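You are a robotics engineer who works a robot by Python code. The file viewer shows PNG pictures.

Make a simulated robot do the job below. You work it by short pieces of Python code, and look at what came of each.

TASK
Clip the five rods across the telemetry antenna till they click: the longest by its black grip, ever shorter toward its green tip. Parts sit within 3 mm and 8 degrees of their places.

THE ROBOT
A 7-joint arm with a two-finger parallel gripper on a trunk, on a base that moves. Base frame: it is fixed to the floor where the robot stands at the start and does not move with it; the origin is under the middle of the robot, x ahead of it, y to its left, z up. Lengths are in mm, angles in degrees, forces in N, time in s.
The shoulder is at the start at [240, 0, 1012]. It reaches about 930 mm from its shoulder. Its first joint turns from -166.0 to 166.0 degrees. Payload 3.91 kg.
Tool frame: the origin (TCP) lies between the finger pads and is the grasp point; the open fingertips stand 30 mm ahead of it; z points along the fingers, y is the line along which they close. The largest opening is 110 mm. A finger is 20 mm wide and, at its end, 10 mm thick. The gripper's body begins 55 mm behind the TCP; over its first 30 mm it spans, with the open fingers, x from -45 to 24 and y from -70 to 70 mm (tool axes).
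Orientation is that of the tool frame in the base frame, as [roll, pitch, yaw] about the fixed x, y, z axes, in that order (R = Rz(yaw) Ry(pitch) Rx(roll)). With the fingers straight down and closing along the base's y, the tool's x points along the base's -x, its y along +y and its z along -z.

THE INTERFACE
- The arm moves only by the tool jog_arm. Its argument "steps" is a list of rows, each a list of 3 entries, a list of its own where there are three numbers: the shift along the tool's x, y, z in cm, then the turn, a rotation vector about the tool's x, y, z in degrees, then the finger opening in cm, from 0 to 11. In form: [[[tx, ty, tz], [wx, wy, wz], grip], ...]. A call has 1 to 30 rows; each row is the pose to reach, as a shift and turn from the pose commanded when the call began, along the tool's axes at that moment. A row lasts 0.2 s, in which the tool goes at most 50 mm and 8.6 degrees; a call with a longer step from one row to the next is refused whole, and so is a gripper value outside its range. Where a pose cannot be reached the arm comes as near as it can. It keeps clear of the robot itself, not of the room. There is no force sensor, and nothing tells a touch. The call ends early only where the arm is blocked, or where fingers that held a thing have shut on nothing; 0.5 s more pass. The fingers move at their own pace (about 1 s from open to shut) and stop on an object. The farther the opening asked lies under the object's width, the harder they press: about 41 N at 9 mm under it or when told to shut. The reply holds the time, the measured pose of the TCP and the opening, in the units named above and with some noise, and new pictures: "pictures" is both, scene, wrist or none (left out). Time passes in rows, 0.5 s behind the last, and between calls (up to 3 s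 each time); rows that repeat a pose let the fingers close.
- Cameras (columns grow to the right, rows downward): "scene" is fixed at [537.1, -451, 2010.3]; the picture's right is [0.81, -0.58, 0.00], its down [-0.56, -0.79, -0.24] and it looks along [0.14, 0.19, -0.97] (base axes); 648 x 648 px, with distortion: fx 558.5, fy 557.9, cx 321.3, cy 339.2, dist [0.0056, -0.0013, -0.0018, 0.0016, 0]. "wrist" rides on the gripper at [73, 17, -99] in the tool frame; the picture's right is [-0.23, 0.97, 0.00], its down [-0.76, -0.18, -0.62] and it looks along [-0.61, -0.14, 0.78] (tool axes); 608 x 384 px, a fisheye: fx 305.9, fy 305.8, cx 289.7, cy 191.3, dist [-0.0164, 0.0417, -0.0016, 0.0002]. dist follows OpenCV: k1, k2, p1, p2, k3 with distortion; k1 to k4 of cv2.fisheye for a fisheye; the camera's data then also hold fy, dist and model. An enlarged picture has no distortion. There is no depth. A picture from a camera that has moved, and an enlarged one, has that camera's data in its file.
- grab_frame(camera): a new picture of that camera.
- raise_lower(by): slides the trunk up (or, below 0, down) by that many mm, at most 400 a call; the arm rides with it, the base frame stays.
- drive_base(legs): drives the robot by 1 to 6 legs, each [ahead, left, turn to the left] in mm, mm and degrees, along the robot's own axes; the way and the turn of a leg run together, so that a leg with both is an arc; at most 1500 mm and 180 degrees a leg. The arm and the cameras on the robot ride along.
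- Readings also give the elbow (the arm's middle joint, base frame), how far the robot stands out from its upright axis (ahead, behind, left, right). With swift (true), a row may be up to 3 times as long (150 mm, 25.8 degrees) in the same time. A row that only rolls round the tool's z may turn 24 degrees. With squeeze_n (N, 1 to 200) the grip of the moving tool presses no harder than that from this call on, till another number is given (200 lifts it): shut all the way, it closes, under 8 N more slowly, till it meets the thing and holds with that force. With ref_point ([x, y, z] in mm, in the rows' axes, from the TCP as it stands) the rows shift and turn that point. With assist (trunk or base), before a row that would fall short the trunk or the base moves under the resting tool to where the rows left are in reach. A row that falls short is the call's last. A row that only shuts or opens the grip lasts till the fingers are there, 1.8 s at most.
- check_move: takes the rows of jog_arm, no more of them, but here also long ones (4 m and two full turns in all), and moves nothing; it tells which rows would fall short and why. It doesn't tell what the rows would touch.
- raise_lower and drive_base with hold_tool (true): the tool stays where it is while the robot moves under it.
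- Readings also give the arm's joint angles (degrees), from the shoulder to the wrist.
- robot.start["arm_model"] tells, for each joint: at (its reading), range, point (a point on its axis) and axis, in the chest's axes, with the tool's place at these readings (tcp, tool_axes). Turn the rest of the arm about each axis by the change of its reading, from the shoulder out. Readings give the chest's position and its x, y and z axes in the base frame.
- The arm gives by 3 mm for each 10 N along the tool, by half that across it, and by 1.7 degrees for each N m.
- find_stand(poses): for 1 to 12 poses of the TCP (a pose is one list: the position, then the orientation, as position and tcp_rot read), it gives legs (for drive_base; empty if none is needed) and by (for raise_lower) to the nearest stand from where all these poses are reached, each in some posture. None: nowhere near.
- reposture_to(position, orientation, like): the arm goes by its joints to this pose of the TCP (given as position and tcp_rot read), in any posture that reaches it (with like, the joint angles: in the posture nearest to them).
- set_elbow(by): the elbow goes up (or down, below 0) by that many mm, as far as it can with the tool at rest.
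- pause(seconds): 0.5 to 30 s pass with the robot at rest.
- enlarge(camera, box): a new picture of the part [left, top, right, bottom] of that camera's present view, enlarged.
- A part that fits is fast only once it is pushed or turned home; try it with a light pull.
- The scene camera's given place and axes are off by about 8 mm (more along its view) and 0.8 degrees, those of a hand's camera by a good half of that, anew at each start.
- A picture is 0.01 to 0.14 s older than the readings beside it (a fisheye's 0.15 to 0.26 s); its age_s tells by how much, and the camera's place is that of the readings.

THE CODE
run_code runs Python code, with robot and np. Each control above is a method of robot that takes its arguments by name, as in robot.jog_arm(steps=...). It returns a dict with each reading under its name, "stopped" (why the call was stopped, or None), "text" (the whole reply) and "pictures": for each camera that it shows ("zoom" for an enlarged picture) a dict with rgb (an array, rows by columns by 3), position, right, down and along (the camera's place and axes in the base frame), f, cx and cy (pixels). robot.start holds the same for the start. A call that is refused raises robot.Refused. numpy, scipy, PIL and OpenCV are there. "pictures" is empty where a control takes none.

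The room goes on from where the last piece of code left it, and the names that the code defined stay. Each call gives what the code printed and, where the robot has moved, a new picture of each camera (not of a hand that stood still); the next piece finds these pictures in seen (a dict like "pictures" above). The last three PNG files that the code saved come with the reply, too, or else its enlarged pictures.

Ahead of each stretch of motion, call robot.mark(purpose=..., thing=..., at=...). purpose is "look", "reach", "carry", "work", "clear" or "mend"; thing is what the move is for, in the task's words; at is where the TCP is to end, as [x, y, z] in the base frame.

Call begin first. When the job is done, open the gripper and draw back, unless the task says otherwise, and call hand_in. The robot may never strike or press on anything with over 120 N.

Request:
begin()

```text
The code runs in /workdir/runs/start0.
time_s: 0.0
position: [360.3, -399.2, 1102.1]
tcp_rot: [-180.0, 0.0, -180.0]
finger_gap: 109.7
joint angles: [16.1, 112.7, 62.2, 101.6, 60.4, 110.1, 51.2]
elbow: [542.2, -119.7, 1164.5]
trunk travel left (down, up): [-527.0, 155.0]
robot x, y, heading: [0.3, -0.8, 0.1]
stands out: [618.0, 340.0, 340.0, 469.0]
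chest position: [139.6, 0.3, 1012.0]
chest axes: [[1.0, 0.0, 0.0], [0.0, 1.0, 0.0], [0.0, 0.0, 1.0]]
at 0 s; pictures: scene, wrist
```

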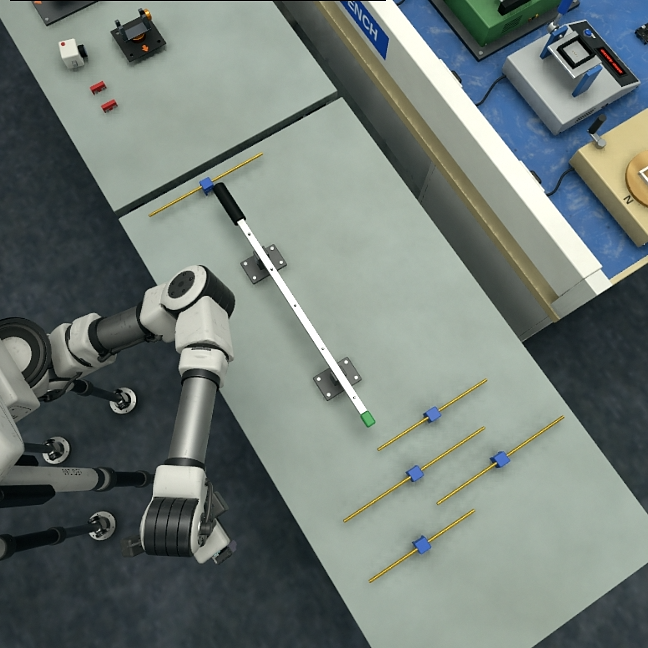

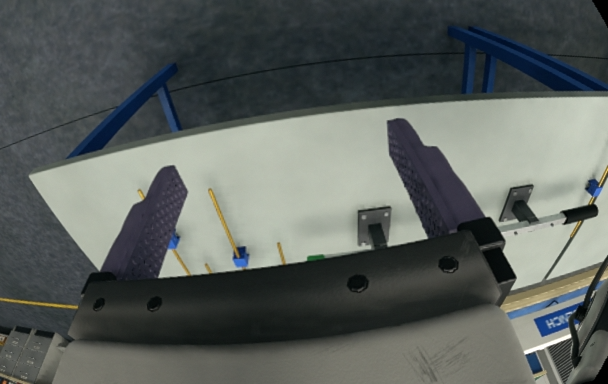

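```python
print(robot.start.keys())
for k,v in robot.start.items():
    if k not in('pictures','text'): print(k,v)
for k,v in robot.start['pictures'].items():
    print(k,{a:b for a,b in v.items() if a!='rgb'})
from PIL import Image
Z={}
for n,b in dict(boom=[190,160,400,440],rods=[330,365,580,600],rod5=[140,120,280,260]).items():
    r=robot.enlarge(camera='scene',box=b)
    p=r['pictures']['zoom'];Z[n]=p
    print(n,p['rgb'].shape,{a:b for a,b in p.items() if a!='rgb'})
    Image.fromarray(p['rgb']).save(n+'.png')
```

```text
dict_keys(['stopped', 'text', 'time_s', 'position', 'tcp_rot', 'finger_gap', 'joint angles', 'elbow', 'trunk travel left (down, up)', 'robot x, y, heading', 'stands out', 'chest position', 'chest axes', 'pictures', 'arm_model'])
stopped None
time_s 0.0
position [360.3, -399.2, 1102.1]
tcp_rot [-180.0, 0.0, -180.0]
finger_gap 109.7
joint angles [16.1, 112.7, 62.2, 101.6, 60.4, 110.1, 51.2]
elbow [542.2, -119.7, 1164.5]
trunk travel left (down, up) [-527.0, 155.0]
robot x, y, heading [0.3, -0.8, 0.1]
stands out [618.0, 340.0, 340.0, 469.0]
chest position [139.6, 0.3, 1012.0]
chest axes [[1.0, 0.0, 0.0], [0.0, 1.0, 0.0], [0.0, 0.0, 1.0]]
arm_model {'at': [16.15, 112.67, 62.19, 101.58, 60.38, 110.1, 51.24], 'range': [[-164.0, 164.0], [-66.0, 124.0], [-147.0, 147.0], [2.0, 147.0], [-164.0, 164.0], [-115.0, 115.0], [-172.0, 172.0]], 'point': [[100.0, 0.0, 100.0], [100.0, 0.0, 0.0], [195.7, -27.7, 41.6], [404.3, -120.6, 154.0], [364.2, -219.4, 210.0], [220.2, -398.6, 294.3], [220.2, -398.6, 224.3]], 'axis': [[0.0, 0.0, -1.0], [-0.2781, -0.9606, 0.0], [0.8863, -0.2566, 0.3855], [0.1978, -0.5429, -0.8162], [-0.5881, -0.7318, 0.3443], [0.7795, -0.6264, 0.0001], [-0.0003, -0.0005, -1.0]], 'slides': [False, False, False, False, False, False, False], 'tcp': [220.2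, -398.7, 89.3], 'tool_axes': [[-1.0, 0.0005, 0.0003], [0.0005, 1.0, -0.0005], [-0.0003, -0.0005, -1.0]]}
scene {'position': array([ 537.1, -451. , 2010.3]), 'right': array([ 0.8141, -0.5808,  0.    ]), 'down': array([-0.5644, -0.7911, -0.2358]), 'along': array([ 0.137 ,  0.192 , -0.9718]), 'f': 558.5, 'cx': 321.3, 'cy': 339.2, 'fy': 557.9, 'dist': array([ 0.0056, -0.0013, -0.0018,  0.0016,  0.    ]), 'model': 'radial', 'age_s': 0.082}
wrist {'position': array([ 287. , -382.8, 1200.2]), 'right': array([ 0.226 ,  0.9741, -0.0023]), 'down': array([ 0.7618, -0.1752,  0.6236]), 'along': array([ 0.6072, -0.1427, -0.7817]), 'f': 305.9, 'cx': 289.7, 'cy': 191.3, 'fy': 305.8, 'dist': array([-0.0164,  0.0417, -0.0016,  0.0002]), 'model': 'fisheye', 'age_s': 0.178}
boom (648, 648, 3) {'position': array([ 537.1, -451. , 2010.3]), 'right': array([ 0.8141, -0.5808,  0.    ]), 'down': array([-0.5644, -0.7911, -0.2358]), 'along': array([ 0.137 ,  0.192 , -0.9718]), 'f': 1292.1, 'cx': 385.0, 'cy': 414.1, 'age_s': 0.082}
rods (648, 648, 3) {'position': array([ 537.1, -451. , 2010.3]), 'right': array([ 0.8141, -0.5808,  0.    ]), 'down': array([-0.5644, -0.7911, -0.2358]), 'along': array([ 0.137 ,  0.192 , -0.9718]), 'f': 1451.0, 'cx': -22.2, 'cy': -49.3, 'age_s': 0.082}
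rod5 (648, 648, 3) {'position': array([ 537.1, -451. , 2010.3]), 'right': array([ 0.8141, -0.5808,  0.    ]), 'down': array([-0.5644, -0.7911, -0.2358]), 'along': array([ 0.137 ,  0.192 , -0.9718]), 'f': 2583.3, 'cx': 838.9, 'cy': 1013.0, 'age_s': 0.082}
at 0 s; pictures: boom.png, rods.png, rod5.png
```

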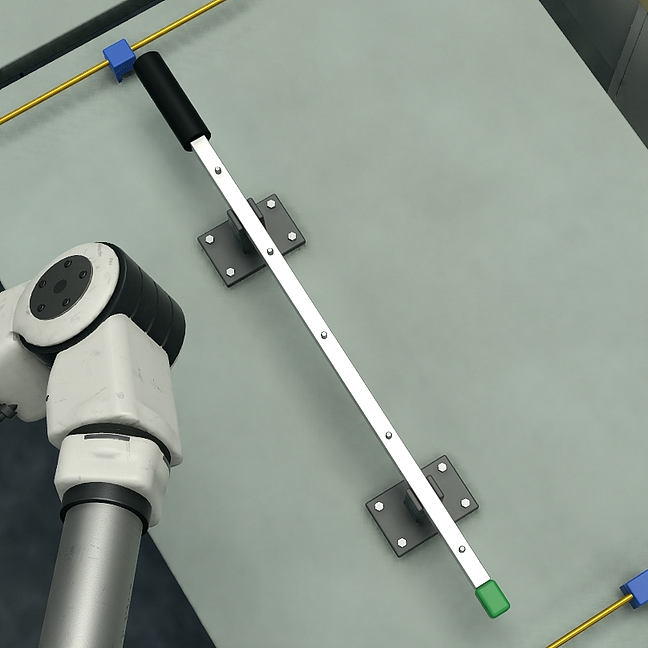

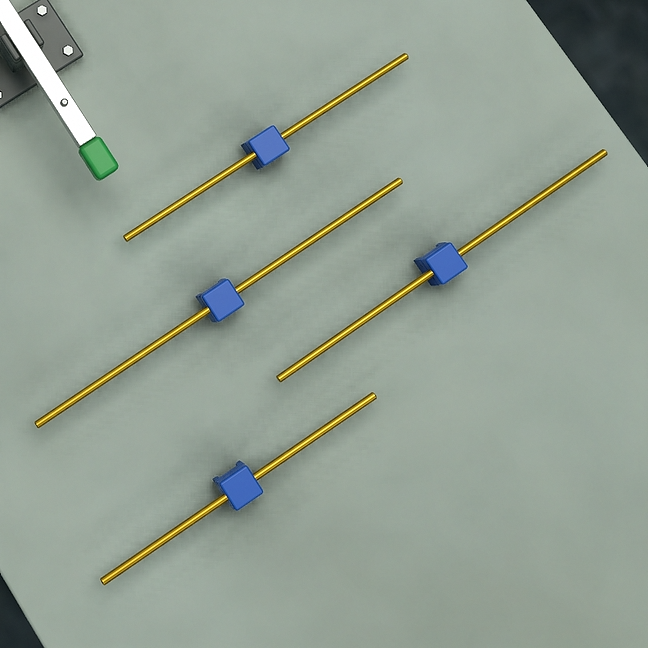

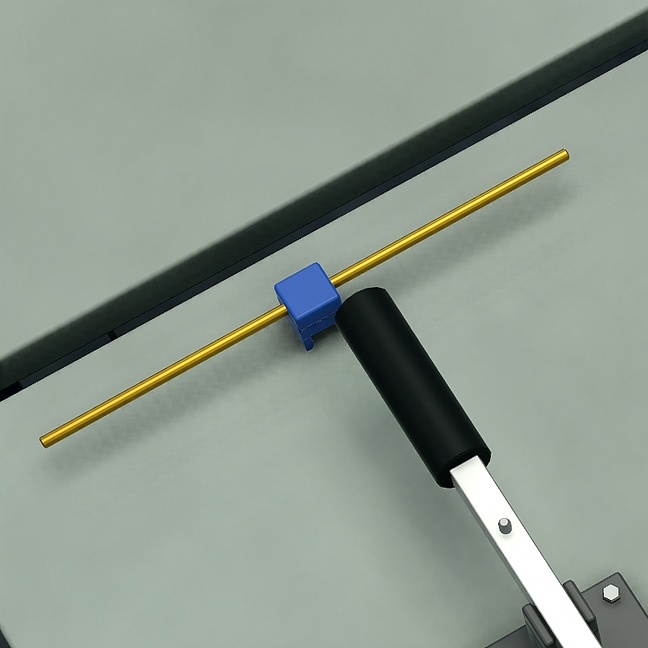

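```python
def zoom(cam,box,name=None):
    r=robot.enlarge(camera=cam,box=[int(round(x)) for x in box])
    p=r['pictures']['zoom']
    if name:
        Z[name]=p
        Image.fromarray(p['rgb']).save(name+'.png')
        print(name,p['rgb'].shape,{a:b for a,b in p.items() if a!='rgb'})
    return p
zoom('wrist',[195,180,295,280],'w1');zoom('wrist',[490,150,608,268],'w2');zoom('wrist',[300,190,400,270],'w3');
```

```text
w1 (608, 608, 3) {'position': array([ 287. , -382.8, 1200.2]), 'right': array([ 0.226 ,  0.9741, -0.0023]), 'down': array([ 0.7618, -0.1752,  0.6236]), 'along': array([ 0.6072, -0.1427, -0.7817]), 'f': 1746.9, 'cx': 576.6, 'cy': 67.3, 'age_s': 0.178}
w2 (608, 608, 3) {'position': array([ 287. , -382.8, 1200.2]), 'right': array([ 0.226 ,  0.9741, -0.0023]), 'down': array([ 0.7618, -0.1752,  0.6236]), 'along': array([ 0.6072, -0.1427, -0.7817]), 'f': 684.9, 'cx': -526.2, 'cy': 239.3, 'age_s': 0.178}
w3 (608, 608, 3) {'position': array([ 287. , -382.8, 1200.2]), 'right': array([ 0.226 ,  0.9741, -0.0023]), 'down': array([ 0.7618, -0.1752,  0.6236]), 'along': array([ 0.6072, -0.1427, -0.7817]), 'f': 1720.4, 'cx': -57.8, 'cy': 70.1, 'age_s': 0.178}
at 0 s; pictures: w1.png, w2.png, w3.png
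```

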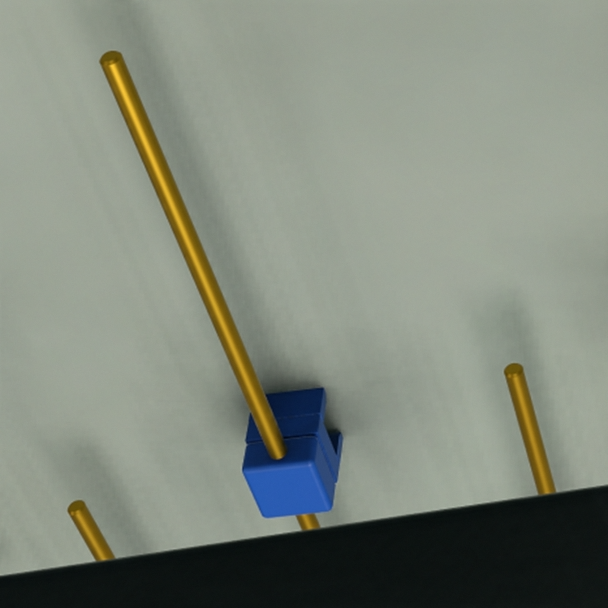

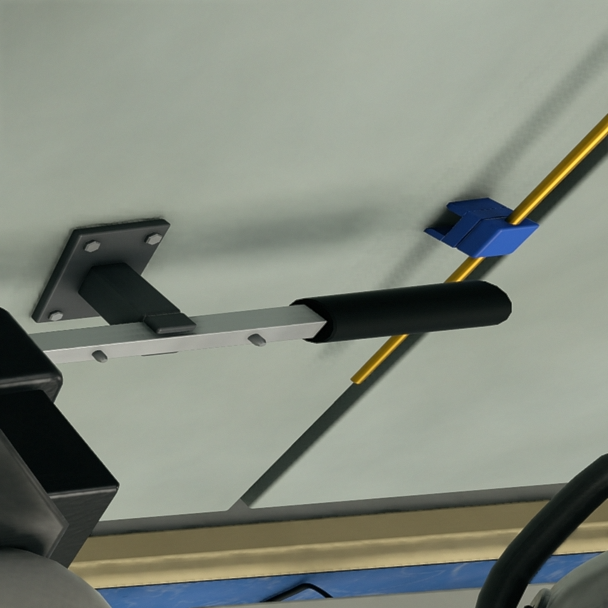

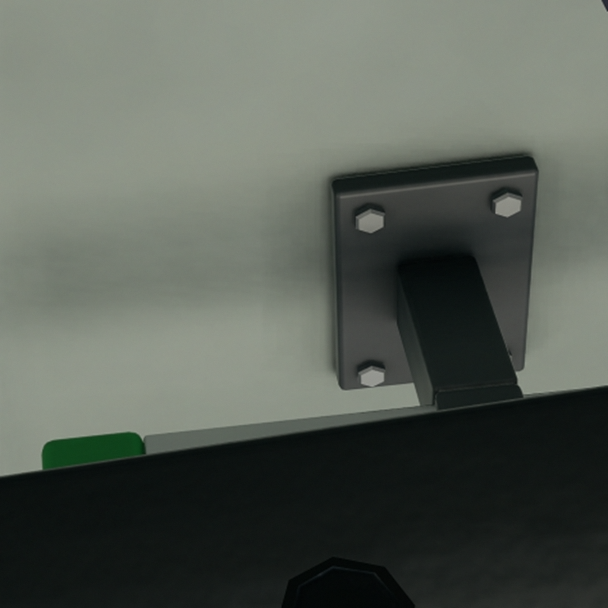

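```python
def ray(p,uv):
    d=p['along']+p['right']*(uv[0]-p['cx'])/p['f']+p['down']*(uv[1]-p['cy'])/p['f']
    return np.array(p['position'],float),d/np.linalg.norm(d)
def tri(*obs):
    A=np.zeros((3,3));b=np.zeros(3);rs=[]
    for p,uv in obs:
        if isinstance(p,str):p=Z[p]
        o,d=ray(p,uv);M=np.eye(3)-np.outer(d,d);A+=M;b+=M@o;rs.append((o,M))
    x=np.linalg.solve(A,b)
    return x.round(1),[round(float(np.linalg.norm(M@(x-o))),1) for o,M in rs]
def onz(p,uv,z):
    if isinstance(p,str):p=Z[p]
    o,d=ray(p,uv);return o+d*(z-o[2])/d[2]
def proj(p,X):
    if isinstance(p,str):p=Z[p]
    v=np.array(X,float)-p['position'];a=v@p['along']
    return np.stack([p['cx']+p['f']*(v@p['right'])/a,p['cy']+p['f']*(v@p['down'])/a],-1)
for n,o in dict(b1=[('boom',(402,542)),('w3',(370,221))],b2=[('boom',(379,507)),('w3',(507,205))],b3=[('boom',(466,503)),('w3',(372,376))],
 a1=[('boom',(210,239)),('w2',(153,239))],a2=[('boom',(230,272)),('w2',(92,246))],a3=[('boom',(292,236)),('w2',(56,316))],
 p1=[('boom',(218,169)),('w2',(261,342))],p2=[('boom',(270,250)),('w2',(102,359))],
 rB=[('rods',(37,425)),('w1',(111,58))],rA=[('rods',(125,238)),('w1',(514,370))],rC=[('rods',(278,379)),('w1',(77,507))],
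 cB=[('rods',(223,300)),('w1',(289,490))],cE=[('rod5',(308,291)),('w2',(505,240))],rE=[('rod5',(567,154)),('w2',(356,380))]).items():
    print(n,*tri(*o))
zoom('scene',[395,452,437,494],'cB');zoom('scene',[186,164,234,212],'cE');zoom('scene',[315,360,385,430],'tip');
```

```text
b1 [ 644.7 -334.2  844.5] [7.4, 7.4]
b2 [ 646.9 -296.   844.2] [7.5, 7.5]
b3 [ 713.3 -338.6  842.7] [7.1, 7.1]
a1 [671.6  12.3 834.6] [10.5, 10.5]
a2 [667.9 -27.6 836. ] [10.4, 10.4]
a3 [736.6 -32.1 836.1] [10.3, 10.3]
p1 [708.3  38.6 902.2] [10.0, 10.0]
p2 [701.4 -56.  904.2] [9.8, 9.8]
rB [ 520.1 -551.9  865.1] [2.7, 2.7]
rA [ 657.4 -482.7  860.4] [5.3, 5.3]
rC [ 688.6 -632.9  860.2] [3.8, 3.8]
cB [ 689.9 -562.6  864.8] [4.3, 4.3]
cE [707.5 222.2 849.3] [11.0, 11.0]
rE [854.5 211.5 845.9] [11.3, 11.3]
cB (648, 648, 3) {'position': array([ 537.1, -451. , 2010.3]), 'right': array([ 0.8141, -0.5808,  0.    ]), 'down': array([-0.5644, -0.7911, -0.2358]), 'along': array([ 0.137 ,  0.192 , -0.9718]), 'f': 8573.7, 'cx': -1128.6, 'cy': -1733.0, 'age_s': 0.082}
cE (648, 648, 3) {'position': array([ 537.1, -451. , 2010.3]), 'right': array([ 0.8141, -0.5808,  0.    ]), 'down': array([-0.5644, -0.7911, -0.2358]), 'along': array([ 0.137 ,  0.192 , -0.9718]), 'f': 7530.0, 'cx': 1824.4, 'cy': 2360.9, 'age_s': 0.082}
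tip (648, 648, 3) {'position': array([ 537.1, -451. , 2010.3]), 'right': array([ 0.8141, -0.5808,  0.    ]), 'down': array([-0.5644, -0.7911, -0.2358]), 'along': array([ 0.137 ,  0.192 , -0.9718]), 'f': 5160.6, 'cx': 59.0, 'cy': -192.4, 'age_s': 0.082}
at 0 s; pictures: cB.png, cE.png, tip.png
```

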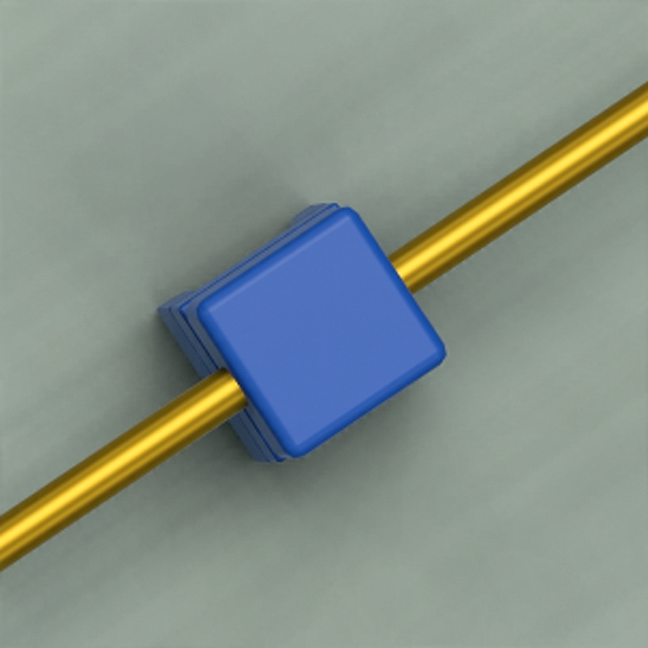

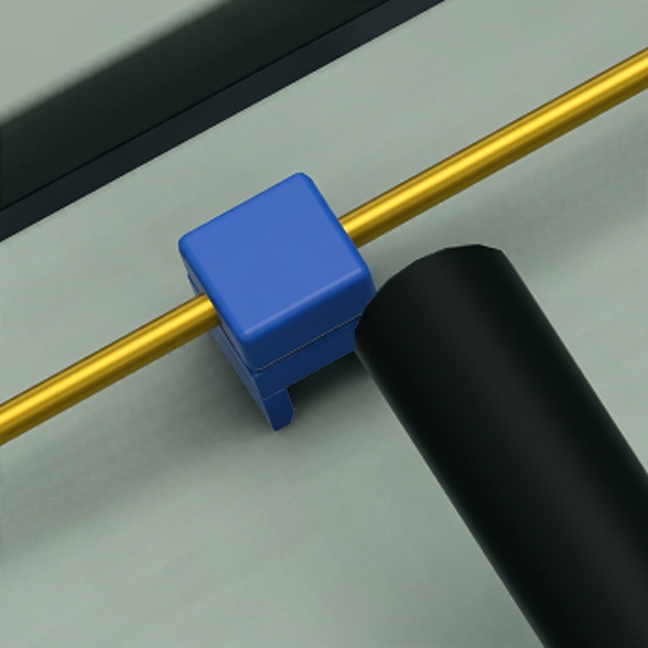

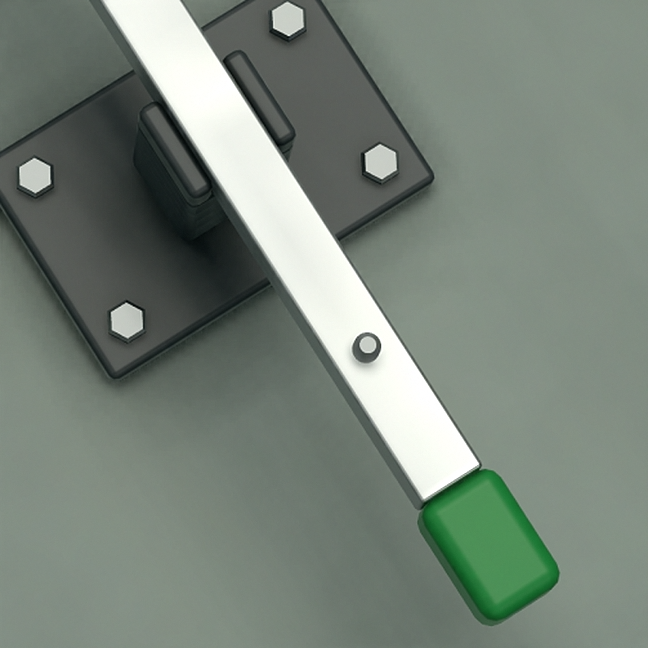

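```python
rods=dict(A=('rods',(125,238),(407,56),(268,145)),B=('rods',(37,425),(402,181),(223,300)),C=('rods',(278,379),(606,152),(446,263)),D=('rods',(102,582),(376,396),(241,487)),E=('rod5',(42,442),(568,154),(308,291)))
for k,(n,a,b,c) in rods.items():
    A=onz(n,a,855);B=onz(n,b,855);C=onz(n,c,863);d=B-A
    print(k,np.linalg.norm(d).round(1),np.degrees(np.arctan2(d[1],d[0])).round(1),((A+B)/2).round(1),C.round(1))
pg=[(218,169),(270,250),(324,334),(389,435),(462,549)]
P=np.array([onz('boom',u,910) for u in pg]);print(P.round(1),np.linalg.norm(np.diff(P,axis=0),axis=1));d=P[0]-P[-1];print(np.degrees(np.arctan2(d[1],d[0])))
zoom('scene',[115,470,245,600],'hand');zoom('wrist',[90,140,230,280],'fl');zoom('wrist',[360,105,500,245],'fr');
```

```text
A 271.7 -3.5 [ 795.  -486.1  855. ] [ 793.5 -485.4  863. ]
B 343.0 -3.2 [ 692.6 -559.9  855. ] [ 691.8 -558.7  863. ]
C 319.2 -2.7 [ 850.5 -638.   855. ] [ 849.3 -636.9  863. ]
D 249.4 -3.5 [ 619.8 -675.8  855. ] [ 619.5 -673.9  863. ]
E 296.7 -3.6 [698.5 225.6 855. ] [698.5 223.4 863. ]
[[ 701.9   44.1  910. ]
 [ 696.2  -48.9  910. ]
 [ 690.6 -142.4  910. ]
 [ 684.2 -250.9  910. ]
 [ 676.9 -368.4  910. ]] [ 93.18336282  93.62959729 108.71575874 117.71089903]
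86.53182701022295
hand (648, 648, 3) {'position': array([ 537.1, -451. , 2010.3]), 'right': array([ 0.8141, -0.5808,  0.    ]), 'down': array([-0.5644, -0.7911, -0.2358]), 'along': array([ 0.137 ,  0.192 , -0.9718]), 'f': 2771.9, 'cx': 1026.8, 'cy': -651.0, 'age_s': 0.082}
fl (608, 608, 3) {'position': array([ 287. , -382.8, 1200.2]), 'right': array([ 0.226 ,  0.9741, -0.0023]), 'down': array([ 0.7618, -0.1752,  0.6236]), 'along': array([ 0.6072, -0.1427, -0.7817]), 'f': 1027.1, 'cx': 811.1, 'cy': 225.6, 'age_s': 0.178}
fr (608, 608, 3) {'position': array([ 287. , -382.8, 1200.2]), 'right': array([ 0.226 ,  0.9741, -0.0023]), 'down': array([ 0.7618, -0.1752,  0.6236]), 'along': array([ 0.6072, -0.1427, -0.7817]), 'f': 994.8, 'cx': -233.5, 'cy': 371.1, 'age_s': 0.178}
at 0 s; pictures: hand.png, fl.png, fr.png
```

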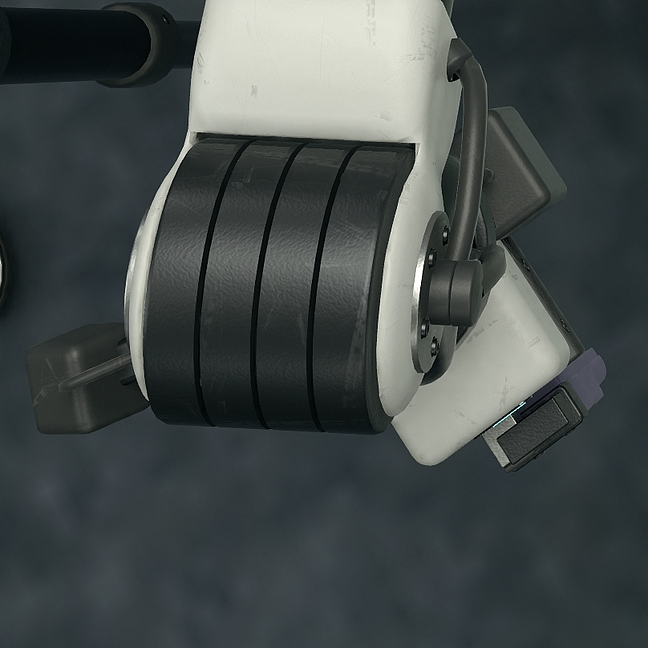

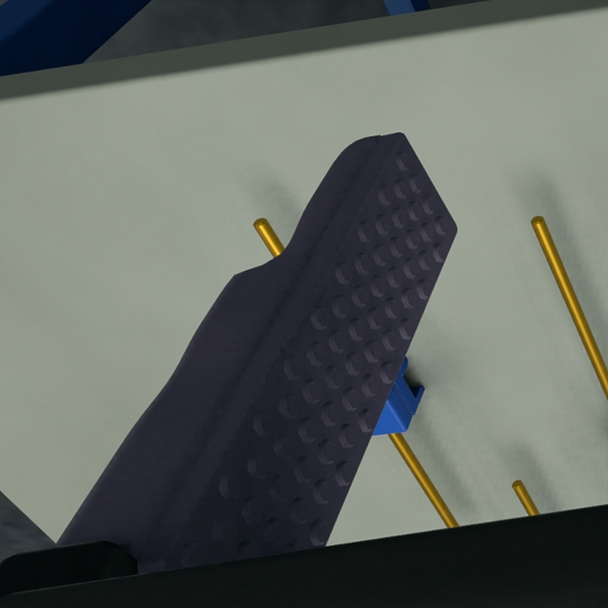

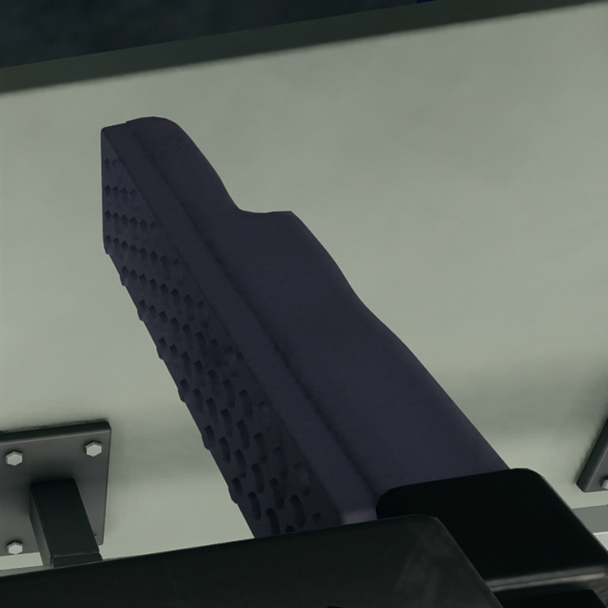

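```python
from scipy.spatial.transform import Rotation as Rot
S0=robot.start['pictures']['scene']
for uv in [(118,218),(370,646),(342,98),(646,512)]: print(onz(S0,uv,825).round(0))
def Rm(rpy): return Rot.from_euler('xyz',rpy,degrees=True).as_matrix()
R0=Rm(robot.start['tcp_rot']);p0=np.array(robot.start['position'])
for n,uv,y in [('fl',(403,133),-54.85),('fl',(457,231),-54.85),('fr',(102,129),54.85),('fr',(104,246),54.85)]:
    o,d=ray(Z[n],uv);o=R0.T@(o-p0);d=R0.T@d
    print(o.round(1),(o+d*(30-o[2])/d[2]).round(1))
ori=[180,0,176.6]
poses=[[692,-560,875],[850,-638,875],[698,225,875],[795,-486,875],[620,-676,875],[702,44,945],[677,-368,945],[850,-638,1000],[698,225,1000]]
try: print(robot.find_stand(poses=[p+ori for p in poses])['text'])
except Exception as e: print(e)
zoom('scene',[0,250,320,600],'base');zoom('wrist',[0,0,300,220],'legL');zoom('wrist',[380,0,608,160],'legR');
```

```text
[490. 289. 825.]
[ 427. -767.  825.]
[1097.  247.  825.]
[1031. -894.  825.]
[ 73.3  16.4 -98.1] [  4.6 -62.3  30. ]
[ 73.3  16.4 -98.1] [-14.5 -62.6  30. ]
[ 73.3  16.4 -98.1] [ 5.  47.7 30. ]
[ 73.3  16.4 -98.1] [-14.2  47.6  30. ]
legs: [[225.0, -225.0, 0.0]]
by: 0.0
base (648, 648, 3) {'position': array([ 537.1, -451. , 2010.3]), 'right': array([ 0.8141, -0.5808,  0.    ]), 'down': array([-0.5644, -0.7911, -0.2358]), 'along': array([ 0.137 ,  0.192 , -0.9718]), 'f': 1030.9, 'cx': 622.4, 'cy': 164.5, 'age_s': 0.082}
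legL (608, 608, 3) {'position': array([ 287. , -382.8, 1200.2]), 'right': array([ 0.226 ,  0.9741, -0.0023]), 'down': array([ 0.7618, -0.1752,  0.6236]), 'along': array([ 0.6072, -0.1427, -0.7817]), 'f': 367.8, 'cx': 593.5, 'cy': 475.2, 'age_s': 0.178}
legR (608, 608, 3) {'position': array([ 287. , -382.8, 1200.2]), 'right': array([ 0.226 ,  0.9741, -0.0023]), 'down': array([ 0.7618, -0.1752,  0.6236]), 'along': array([ 0.6072, -0.1427, -0.7817]), 'f': 298.2, 'cx': -31.8, 'cy': 639.4, 'age_s': 0.178}
at 0 s; pictures: scene, wrist, base.png, legL.png, legR.png
```

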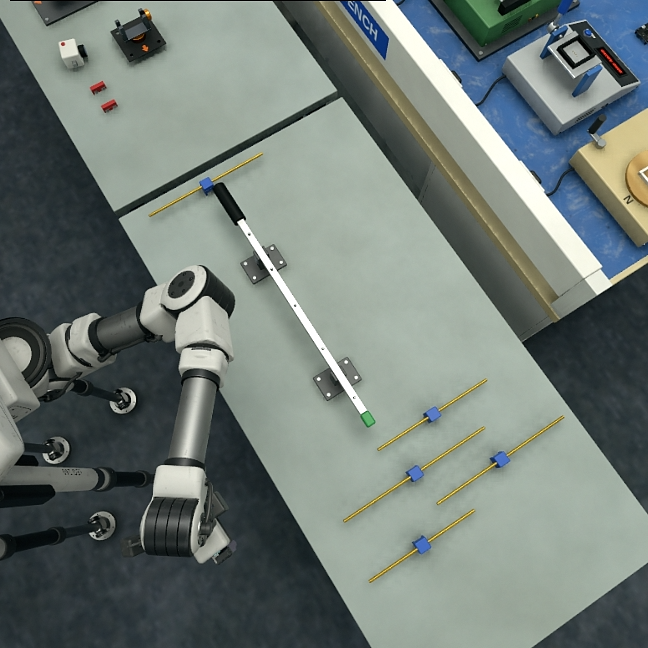

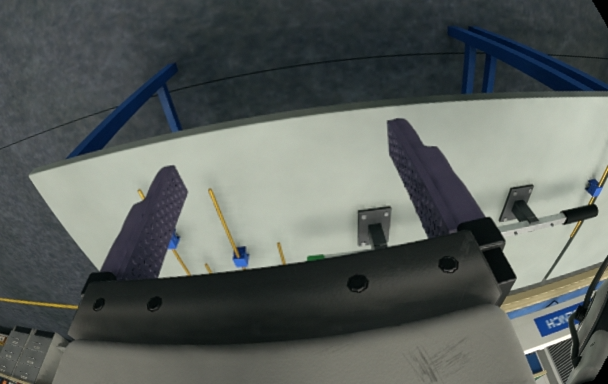

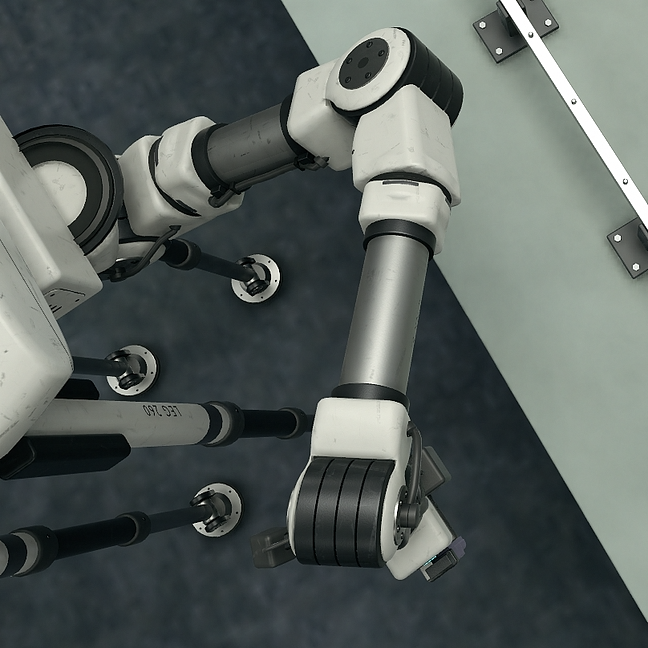

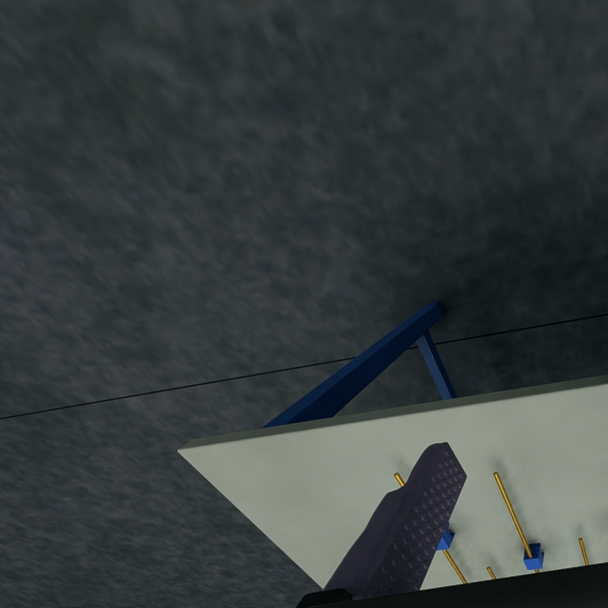

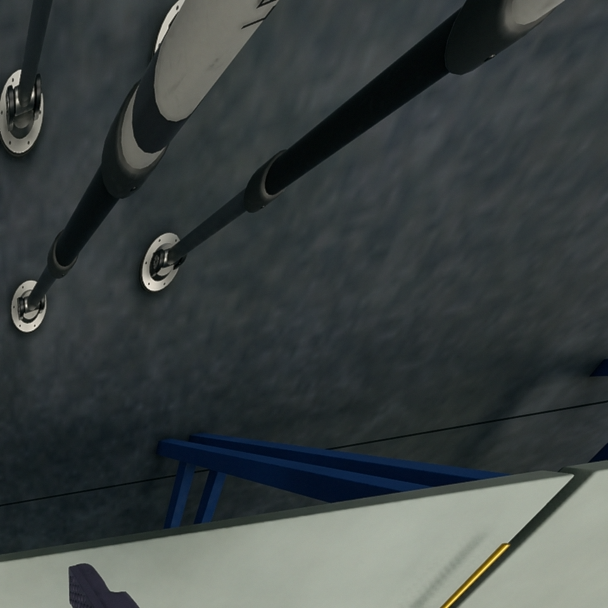

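```python
Rg=Rm([180,0,176.6])
def row(pc,Rc,p,R,g):
    return [list(map(float,Rc.T@(np.array(p,float)-pc)/10)),list(map(float,Rot.from_matrix(Rc.T@R).as_rotvec(degrees=True))),float(g)]
seq1=[[692,-560,980],[692,-560,875],[692,-560,1010],[702,44,1010],[702,44,945],[702,44,1010],[850,-638,980],[850,-638,875],[850,-638,1000],[696,-49,1010],[696,-49,945],[696,-49,1010],[698,225,1010],[698,225,875],[698,225,1020],[690,-142,1020],[690,-142,945]]
seq2=[[795,-486,980],[795,-486,875],[795,-486,1000],[684,-250,1010],[684,-250,945],[684,-250,1010],[620,-676,980],[620,-676,875],[620,-676,1000],[677,-368,1010],[677,-368,945],[677,-368,1060]]
for sh in [(90,-250,0),(90,-250,80)]:
  for seq in (seq1,seq2):
    try: print(sh,robot.check_move(steps=[row(p0,R0,np.array(p)-sh,Rg,6) for p in seq])['text'])
    except Exception as e: print(e)
```

```text
(90, -250, 0) would fall short: row 13, 14, 15, 16 (row 13: joint 6, 7 at its end (1 is at the shoulder); short by 146.0 mm and 0.0 degrees; another posture of the arm reaches the last pose; with assist the robot looks for a place from which the rows are in reach)
(90, -250, 0) every row is in reach
(90, -250, 80) would fall short: row 13, 14, 15, 16 (row 13: joint 6, 7 at its end (1 is at the shoulder); short by 143.0 mm and 0.0 degrees; another posture of the arm reaches the last pose; with assist the robot looks for a place from which the rows are in reach)
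(90, -250, 80) every row is in reach
at 0 s; pictures: scene, wrist
```

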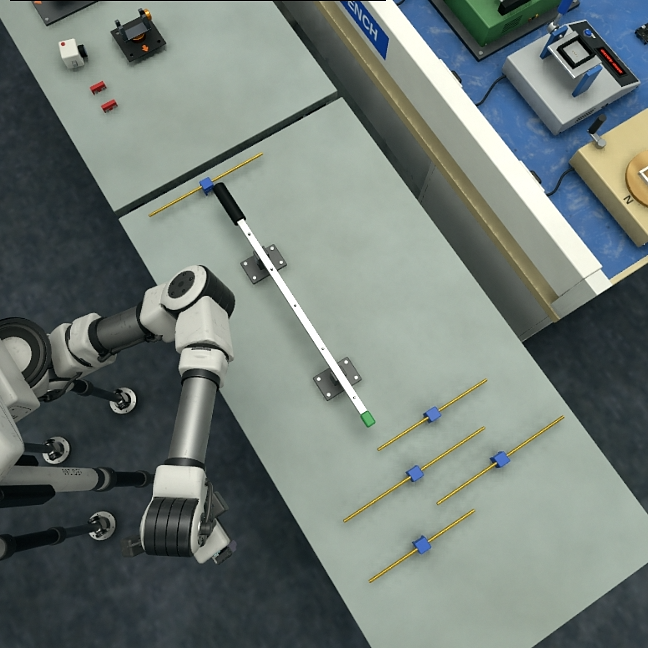

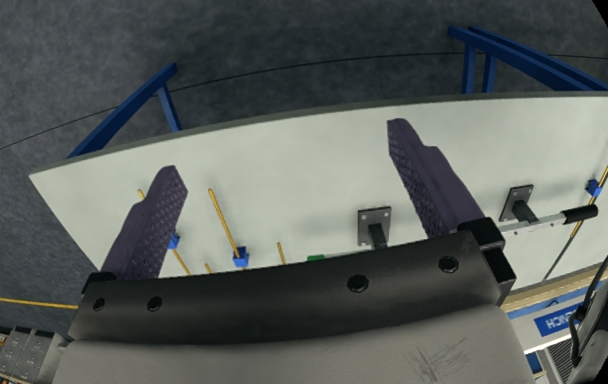

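```python
Rg=Rm([180,0,-3.4])
for sh in [(90,-250,0),(70,-270,0),(90,-250,80)]:
  for seq in (seq1,seq2):
    try: print(sh,robot.check_move(steps=[row(p0,R0,[480,-360,1050],Rm([180,0,270]),6)]+[row(p0,R0,np.array(p)-sh,Rg,6) for p in seq])['text'])
    except Exception as e: print(e)
```

```text
(90, -250, 0) every row is in reach
(90, -250, 0) every row is in reach
(70, -270, 0) every row is in reach
(70, -270, 0) every row is in reach
(90, -250, 80) every row is in reach
(90, -250, 80) every row is in reach
at 0 s; pictures: scene, wrist
```

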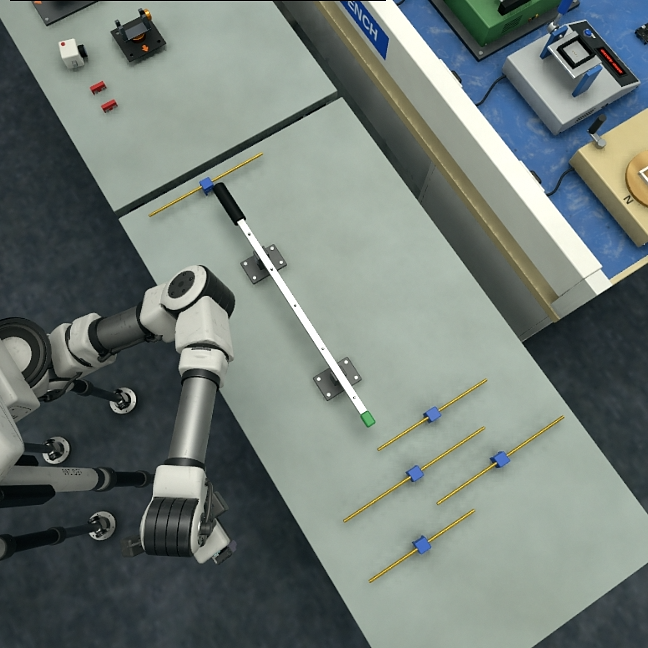

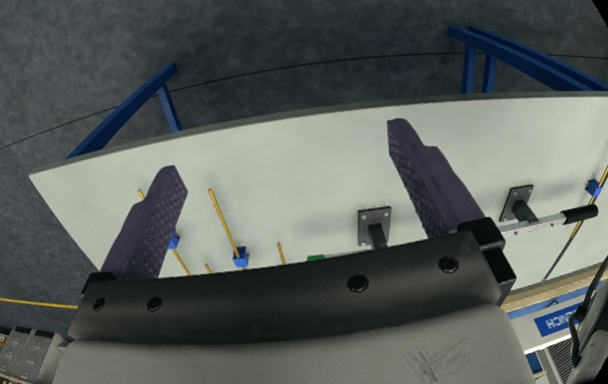

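```python
import cv2, pickle
from PIL import ImageDraw
F0={}
for n,uv in dict(b1=(402,542),b2=(379,507),b3=(466,503),b4=(442,467),a1=(230,272),a2=(210,239),a3=(292,236),a4=(271,204)).items(): F0[n]=onz('boom',uv,840)
for i,uv in enumerate(pg): F0['p%d'%(i+1)]=onz('boom',uv,910)
for k,(n,a,b,c) in rods.items():
    F0[k+'n']=onz(n,a,855);F0[k+'f']=onz(n,b,855);F0[k+'c']=onz(n,c,863)
SC={}
for n,X in F0.items():
    u=proj(S0,X);SC[n]=zoom('scene',[u[0]-24,u[1]-24,u[0]+24,u[1]+24])
def fish(p,d):
    v=np.array([d@p['right'],d@p['down'],d@p['along']]);r=np.hypot(v[0],v[1]);t=np.arctan2(r,v[2])
    k=[-0.0164,0.0417,-0.0016,0.0002];td=t*(1+k[0]*t**2+k[1]*t**4+k[2]*t**6+k[3]*t**8)
    return np.array([289.7+305.9*td*v[0]/r,191.3+305.8*td*v[1]/r])
W0={}
for n,(im,uv) in dict(b1=('w3',(370,221)),b2=('w3',(507,205)),b3=('w3',(372,376)),a2=('w2',(153,239)),a1=('w2',(92,246)),a3=('w2',(56,316)),p1=('w2',(261,342)),p2=('w2',(102,359)),Bn=('w1',(111,58)),An=('w1',(514,370)),Cn=('w1',(77,507)),Dn=('fl',(260,224)),Bc=('w1',(289,490)),Ec=('w2',(505,240)),Ef=('w2',(356,380)),
   f1=('fl',(403,133)),f2=('fl',(457,231)),f3=('fr',(102,129)),f4=('fr',(104,246))).items():
    u=fish(Z[im],ray(Z[im],uv)[1]);h=min(16,607-u[0])
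    W0[n]=zoom('wrist',[u[0]-h,u[1]-h,u[0]+h,u[1]+h])
def sheet(D,name,keys=None,sz=256,cols=5,marks=None,crop=None):
    keys=keys or list(D);rows=(len(keys)+cols-1)//cols
    im=Image.new('RGB',(cols*sz,rows*sz));dr=ImageDraw.Draw(im)
    for i,k in enumerate(keys):
        t=Image.fromarray(D[k]['rgb']);w=t.size[0];off=0
        if crop: off=(w-crop)//2;t=t.crop((off,off,off+crop,off+crop));w=crop
        x0,y0=(i%cols)*sz,(i//cols)*sz
        im.paste(t.resize((sz,sz),Image.LANCZOS),(x0,y0));dr.text((x0+3,y0+3),k,fill=(255,0,0))
        if marks and k in marks:
            u=(np.array(marks[k])+.5-off)*sz/w-.5+[x0,y0]
            dr.line([u[0]-4,u[1],u[0]+4,u[1]],fill=(255,0,0));dr.line([u[0],u[1]-4,u[0],u[1]+4],fill=(255,0,0))
    im.save(name+'.png')
sheet(SC,'sc',sz=200,cols=7,crop=300);sheet(W0,'w0')
r=robot.grab_frame(camera='wrist');print(r['text'],r.keys())
```

```text
taken dict_keys(['stopped', 'text', 'taken', 'pictures'])
at 0 s; pictures: sc.png, w0.png
```

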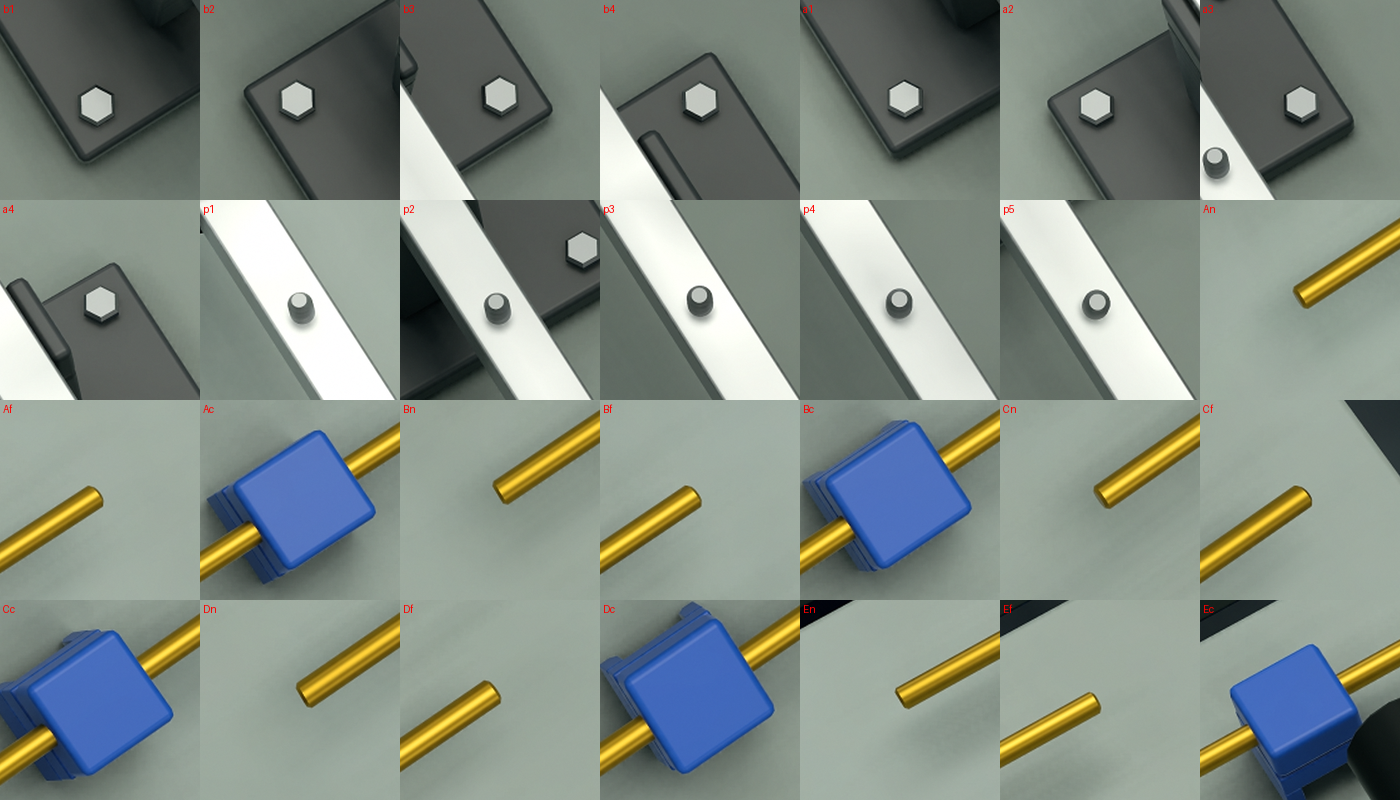

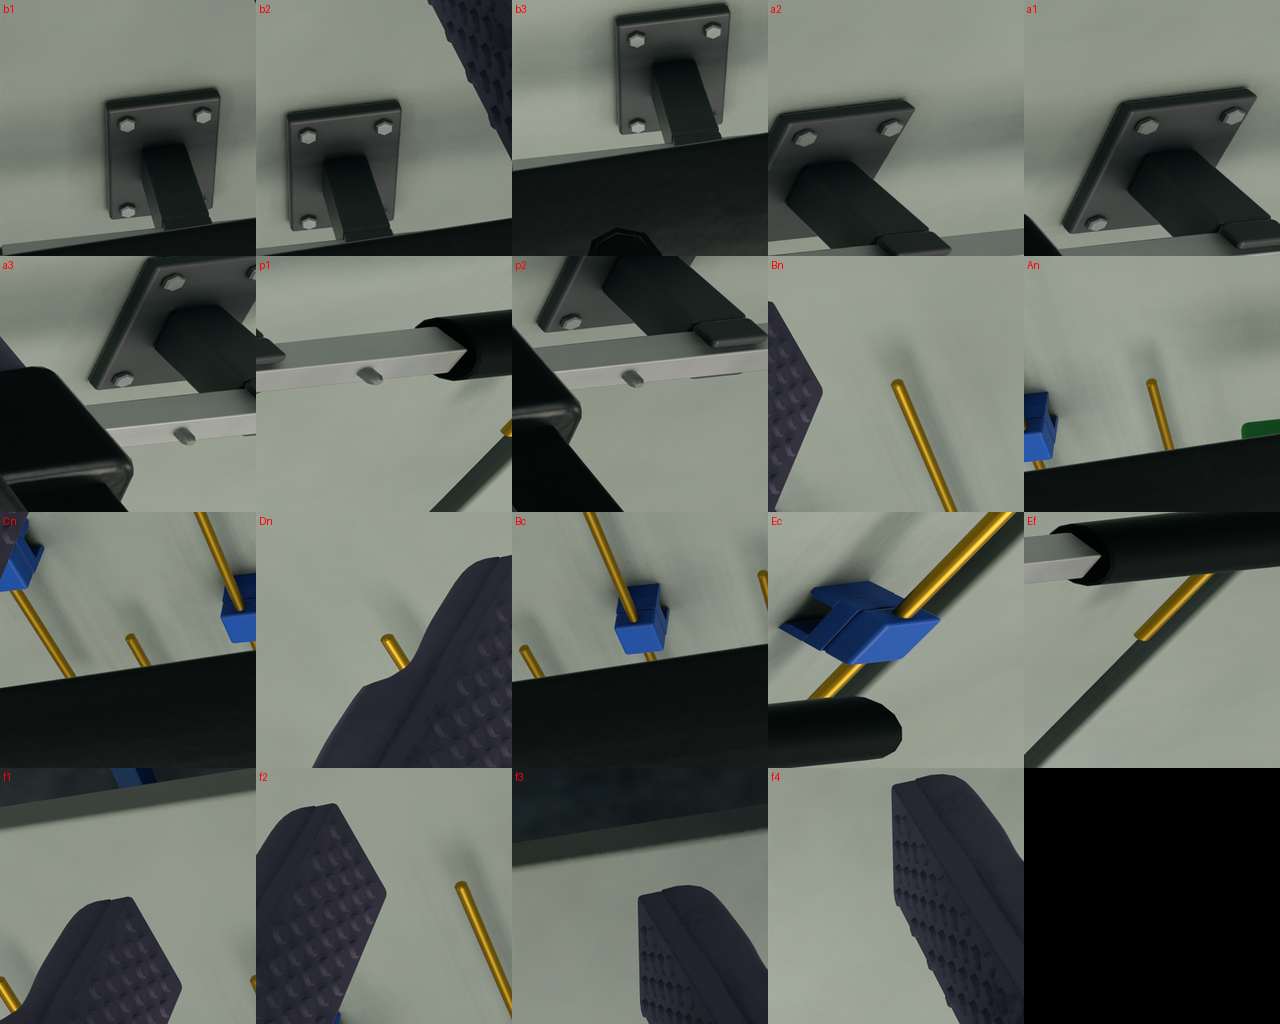

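```python
ST={'s0':dict(r=robot.start,cam=robot.start['pictures']['wrist'])}
def show(r):
    print({k:r[k] for k in ('stopped','time_s','position','tcp_rot','finger_gap','joint angles','elbow','robot x, y, heading','chest position') if k in r})
robot.mark(purpose='reach',thing='the longest rod',at=[440,-654,1102])
r=robot.drive_base(legs=[[80,-255,0]]);show(r);print(r['text'])
last=r
```

```text
{'stopped': None, 'time_s': 2.7, 'position': [440.1, -656.3, 1101.9], 'tcp_rot': [-180.0, 0.0, 179.9], 'finger_gap': 109.7, 'joint angles': [16.2, 112.7, 62.2, 101.6, 60.4, 110.1, 51.2], 'elbow': [625.1, -381.1, 1165.3], 'robot x, y, heading': [80.7, -256.9, -0.0], 'chest position': [220.6, -258.4, 1010.9]}
time_s: 2.7
position: [440.1, -656.3, 1101.9]
tcp_rot: [-180.0, 0.0, 179.9]
finger_gap: 109.7
joint angles: [16.2, 112.7, 62.2, 101.6, 60.4, 110.1, 51.2]
elbow: [625.1, -381.1, 1165.3]
trunk travel left (down, up): [-527.0, 155.0]
robot x, y, heading: [80.7, -256.9, -0.0]
stands out: [617.0, 340.0, 340.0, 468.0]
chest position: [220.6, -258.4, 1010.9]
chest axes: [[1.0, -0.0013, 0.0001], [0.0013, 1.0, -0.0004], [-0.0001, 0.0004, 1.0]]
at 3 s; pictures: scene, wrist
```

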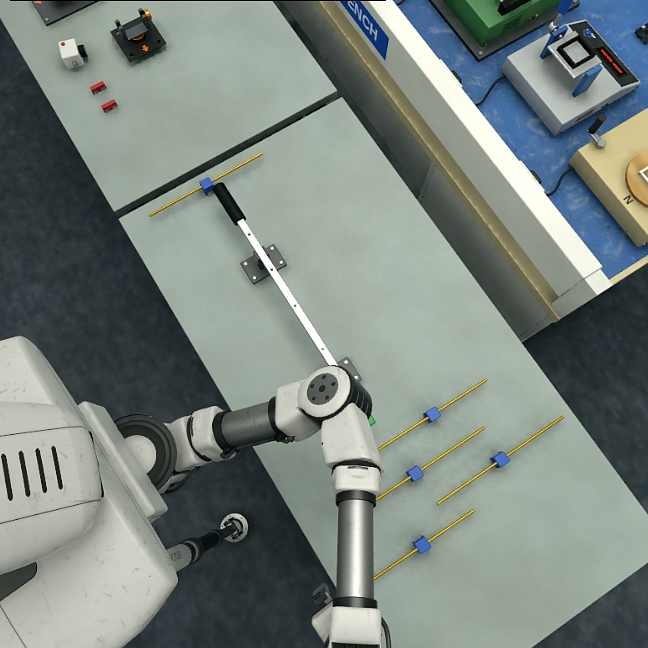

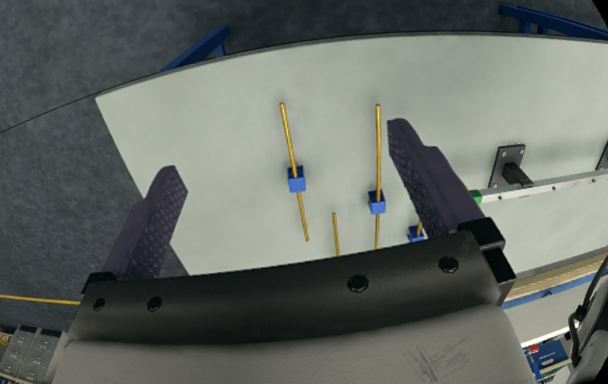

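```python
def camR(p): 
    M=np.stack([p['right'],p['down'],p['along']],1);U,_,V=np.linalg.svd(M);return U@V
def station(name,r):
    c=robot.grab_frame(camera='wrist')['pictures']['wrist'];ST[name]=dict(r=r,cam=c)
    R=Rm(r['tcp_rot']);print(name,'cam in tool',(R.T@(c['position']-np.array(r['position']))).round(2),Rot.from_matrix(R.T@camR(c)).as_rotvec(degrees=True).round(2))
    return c
c=ST['s0']['cam'];print((R0.T@(c['position']-p0)).round(2),Rot.from_matrix(R0.T@camR(c)).as_rotvec(degrees=True).round(2))
c=station('s1',last);print(c['position'],seen['wrist']['position'])
def wz(u,h=32):
    x=np.clip(u[0],h,608-h);y=np.clip(u[1],h,384-h)
    return zoom('wrist',[x-h,y-h,x+h,y+h])
W1={n:wz(u) for n,u in dict(Dn=(282,103),Df=(307,240),Dc=(297,184),Bn=(378,105),Bc=(377,207),Cn=(334,213),b=(508,165),p5=(503,196),p4=(555,188),p3=(590,180)).items()}
sheet(W1,'w1',sz=304,cols=4)
```

```text
[ 73.3  16.4 -98.1] [-27.33 -34.63  98.63]
s1 cam in tool [ 72.23  15.97 -97.4 ] [-27.33 -34.59  98.68]
[ 367.9 -640.2 1199.3] [ 367.9 -640.2 1199.3]
at 3 s; pictures: w1.png
```

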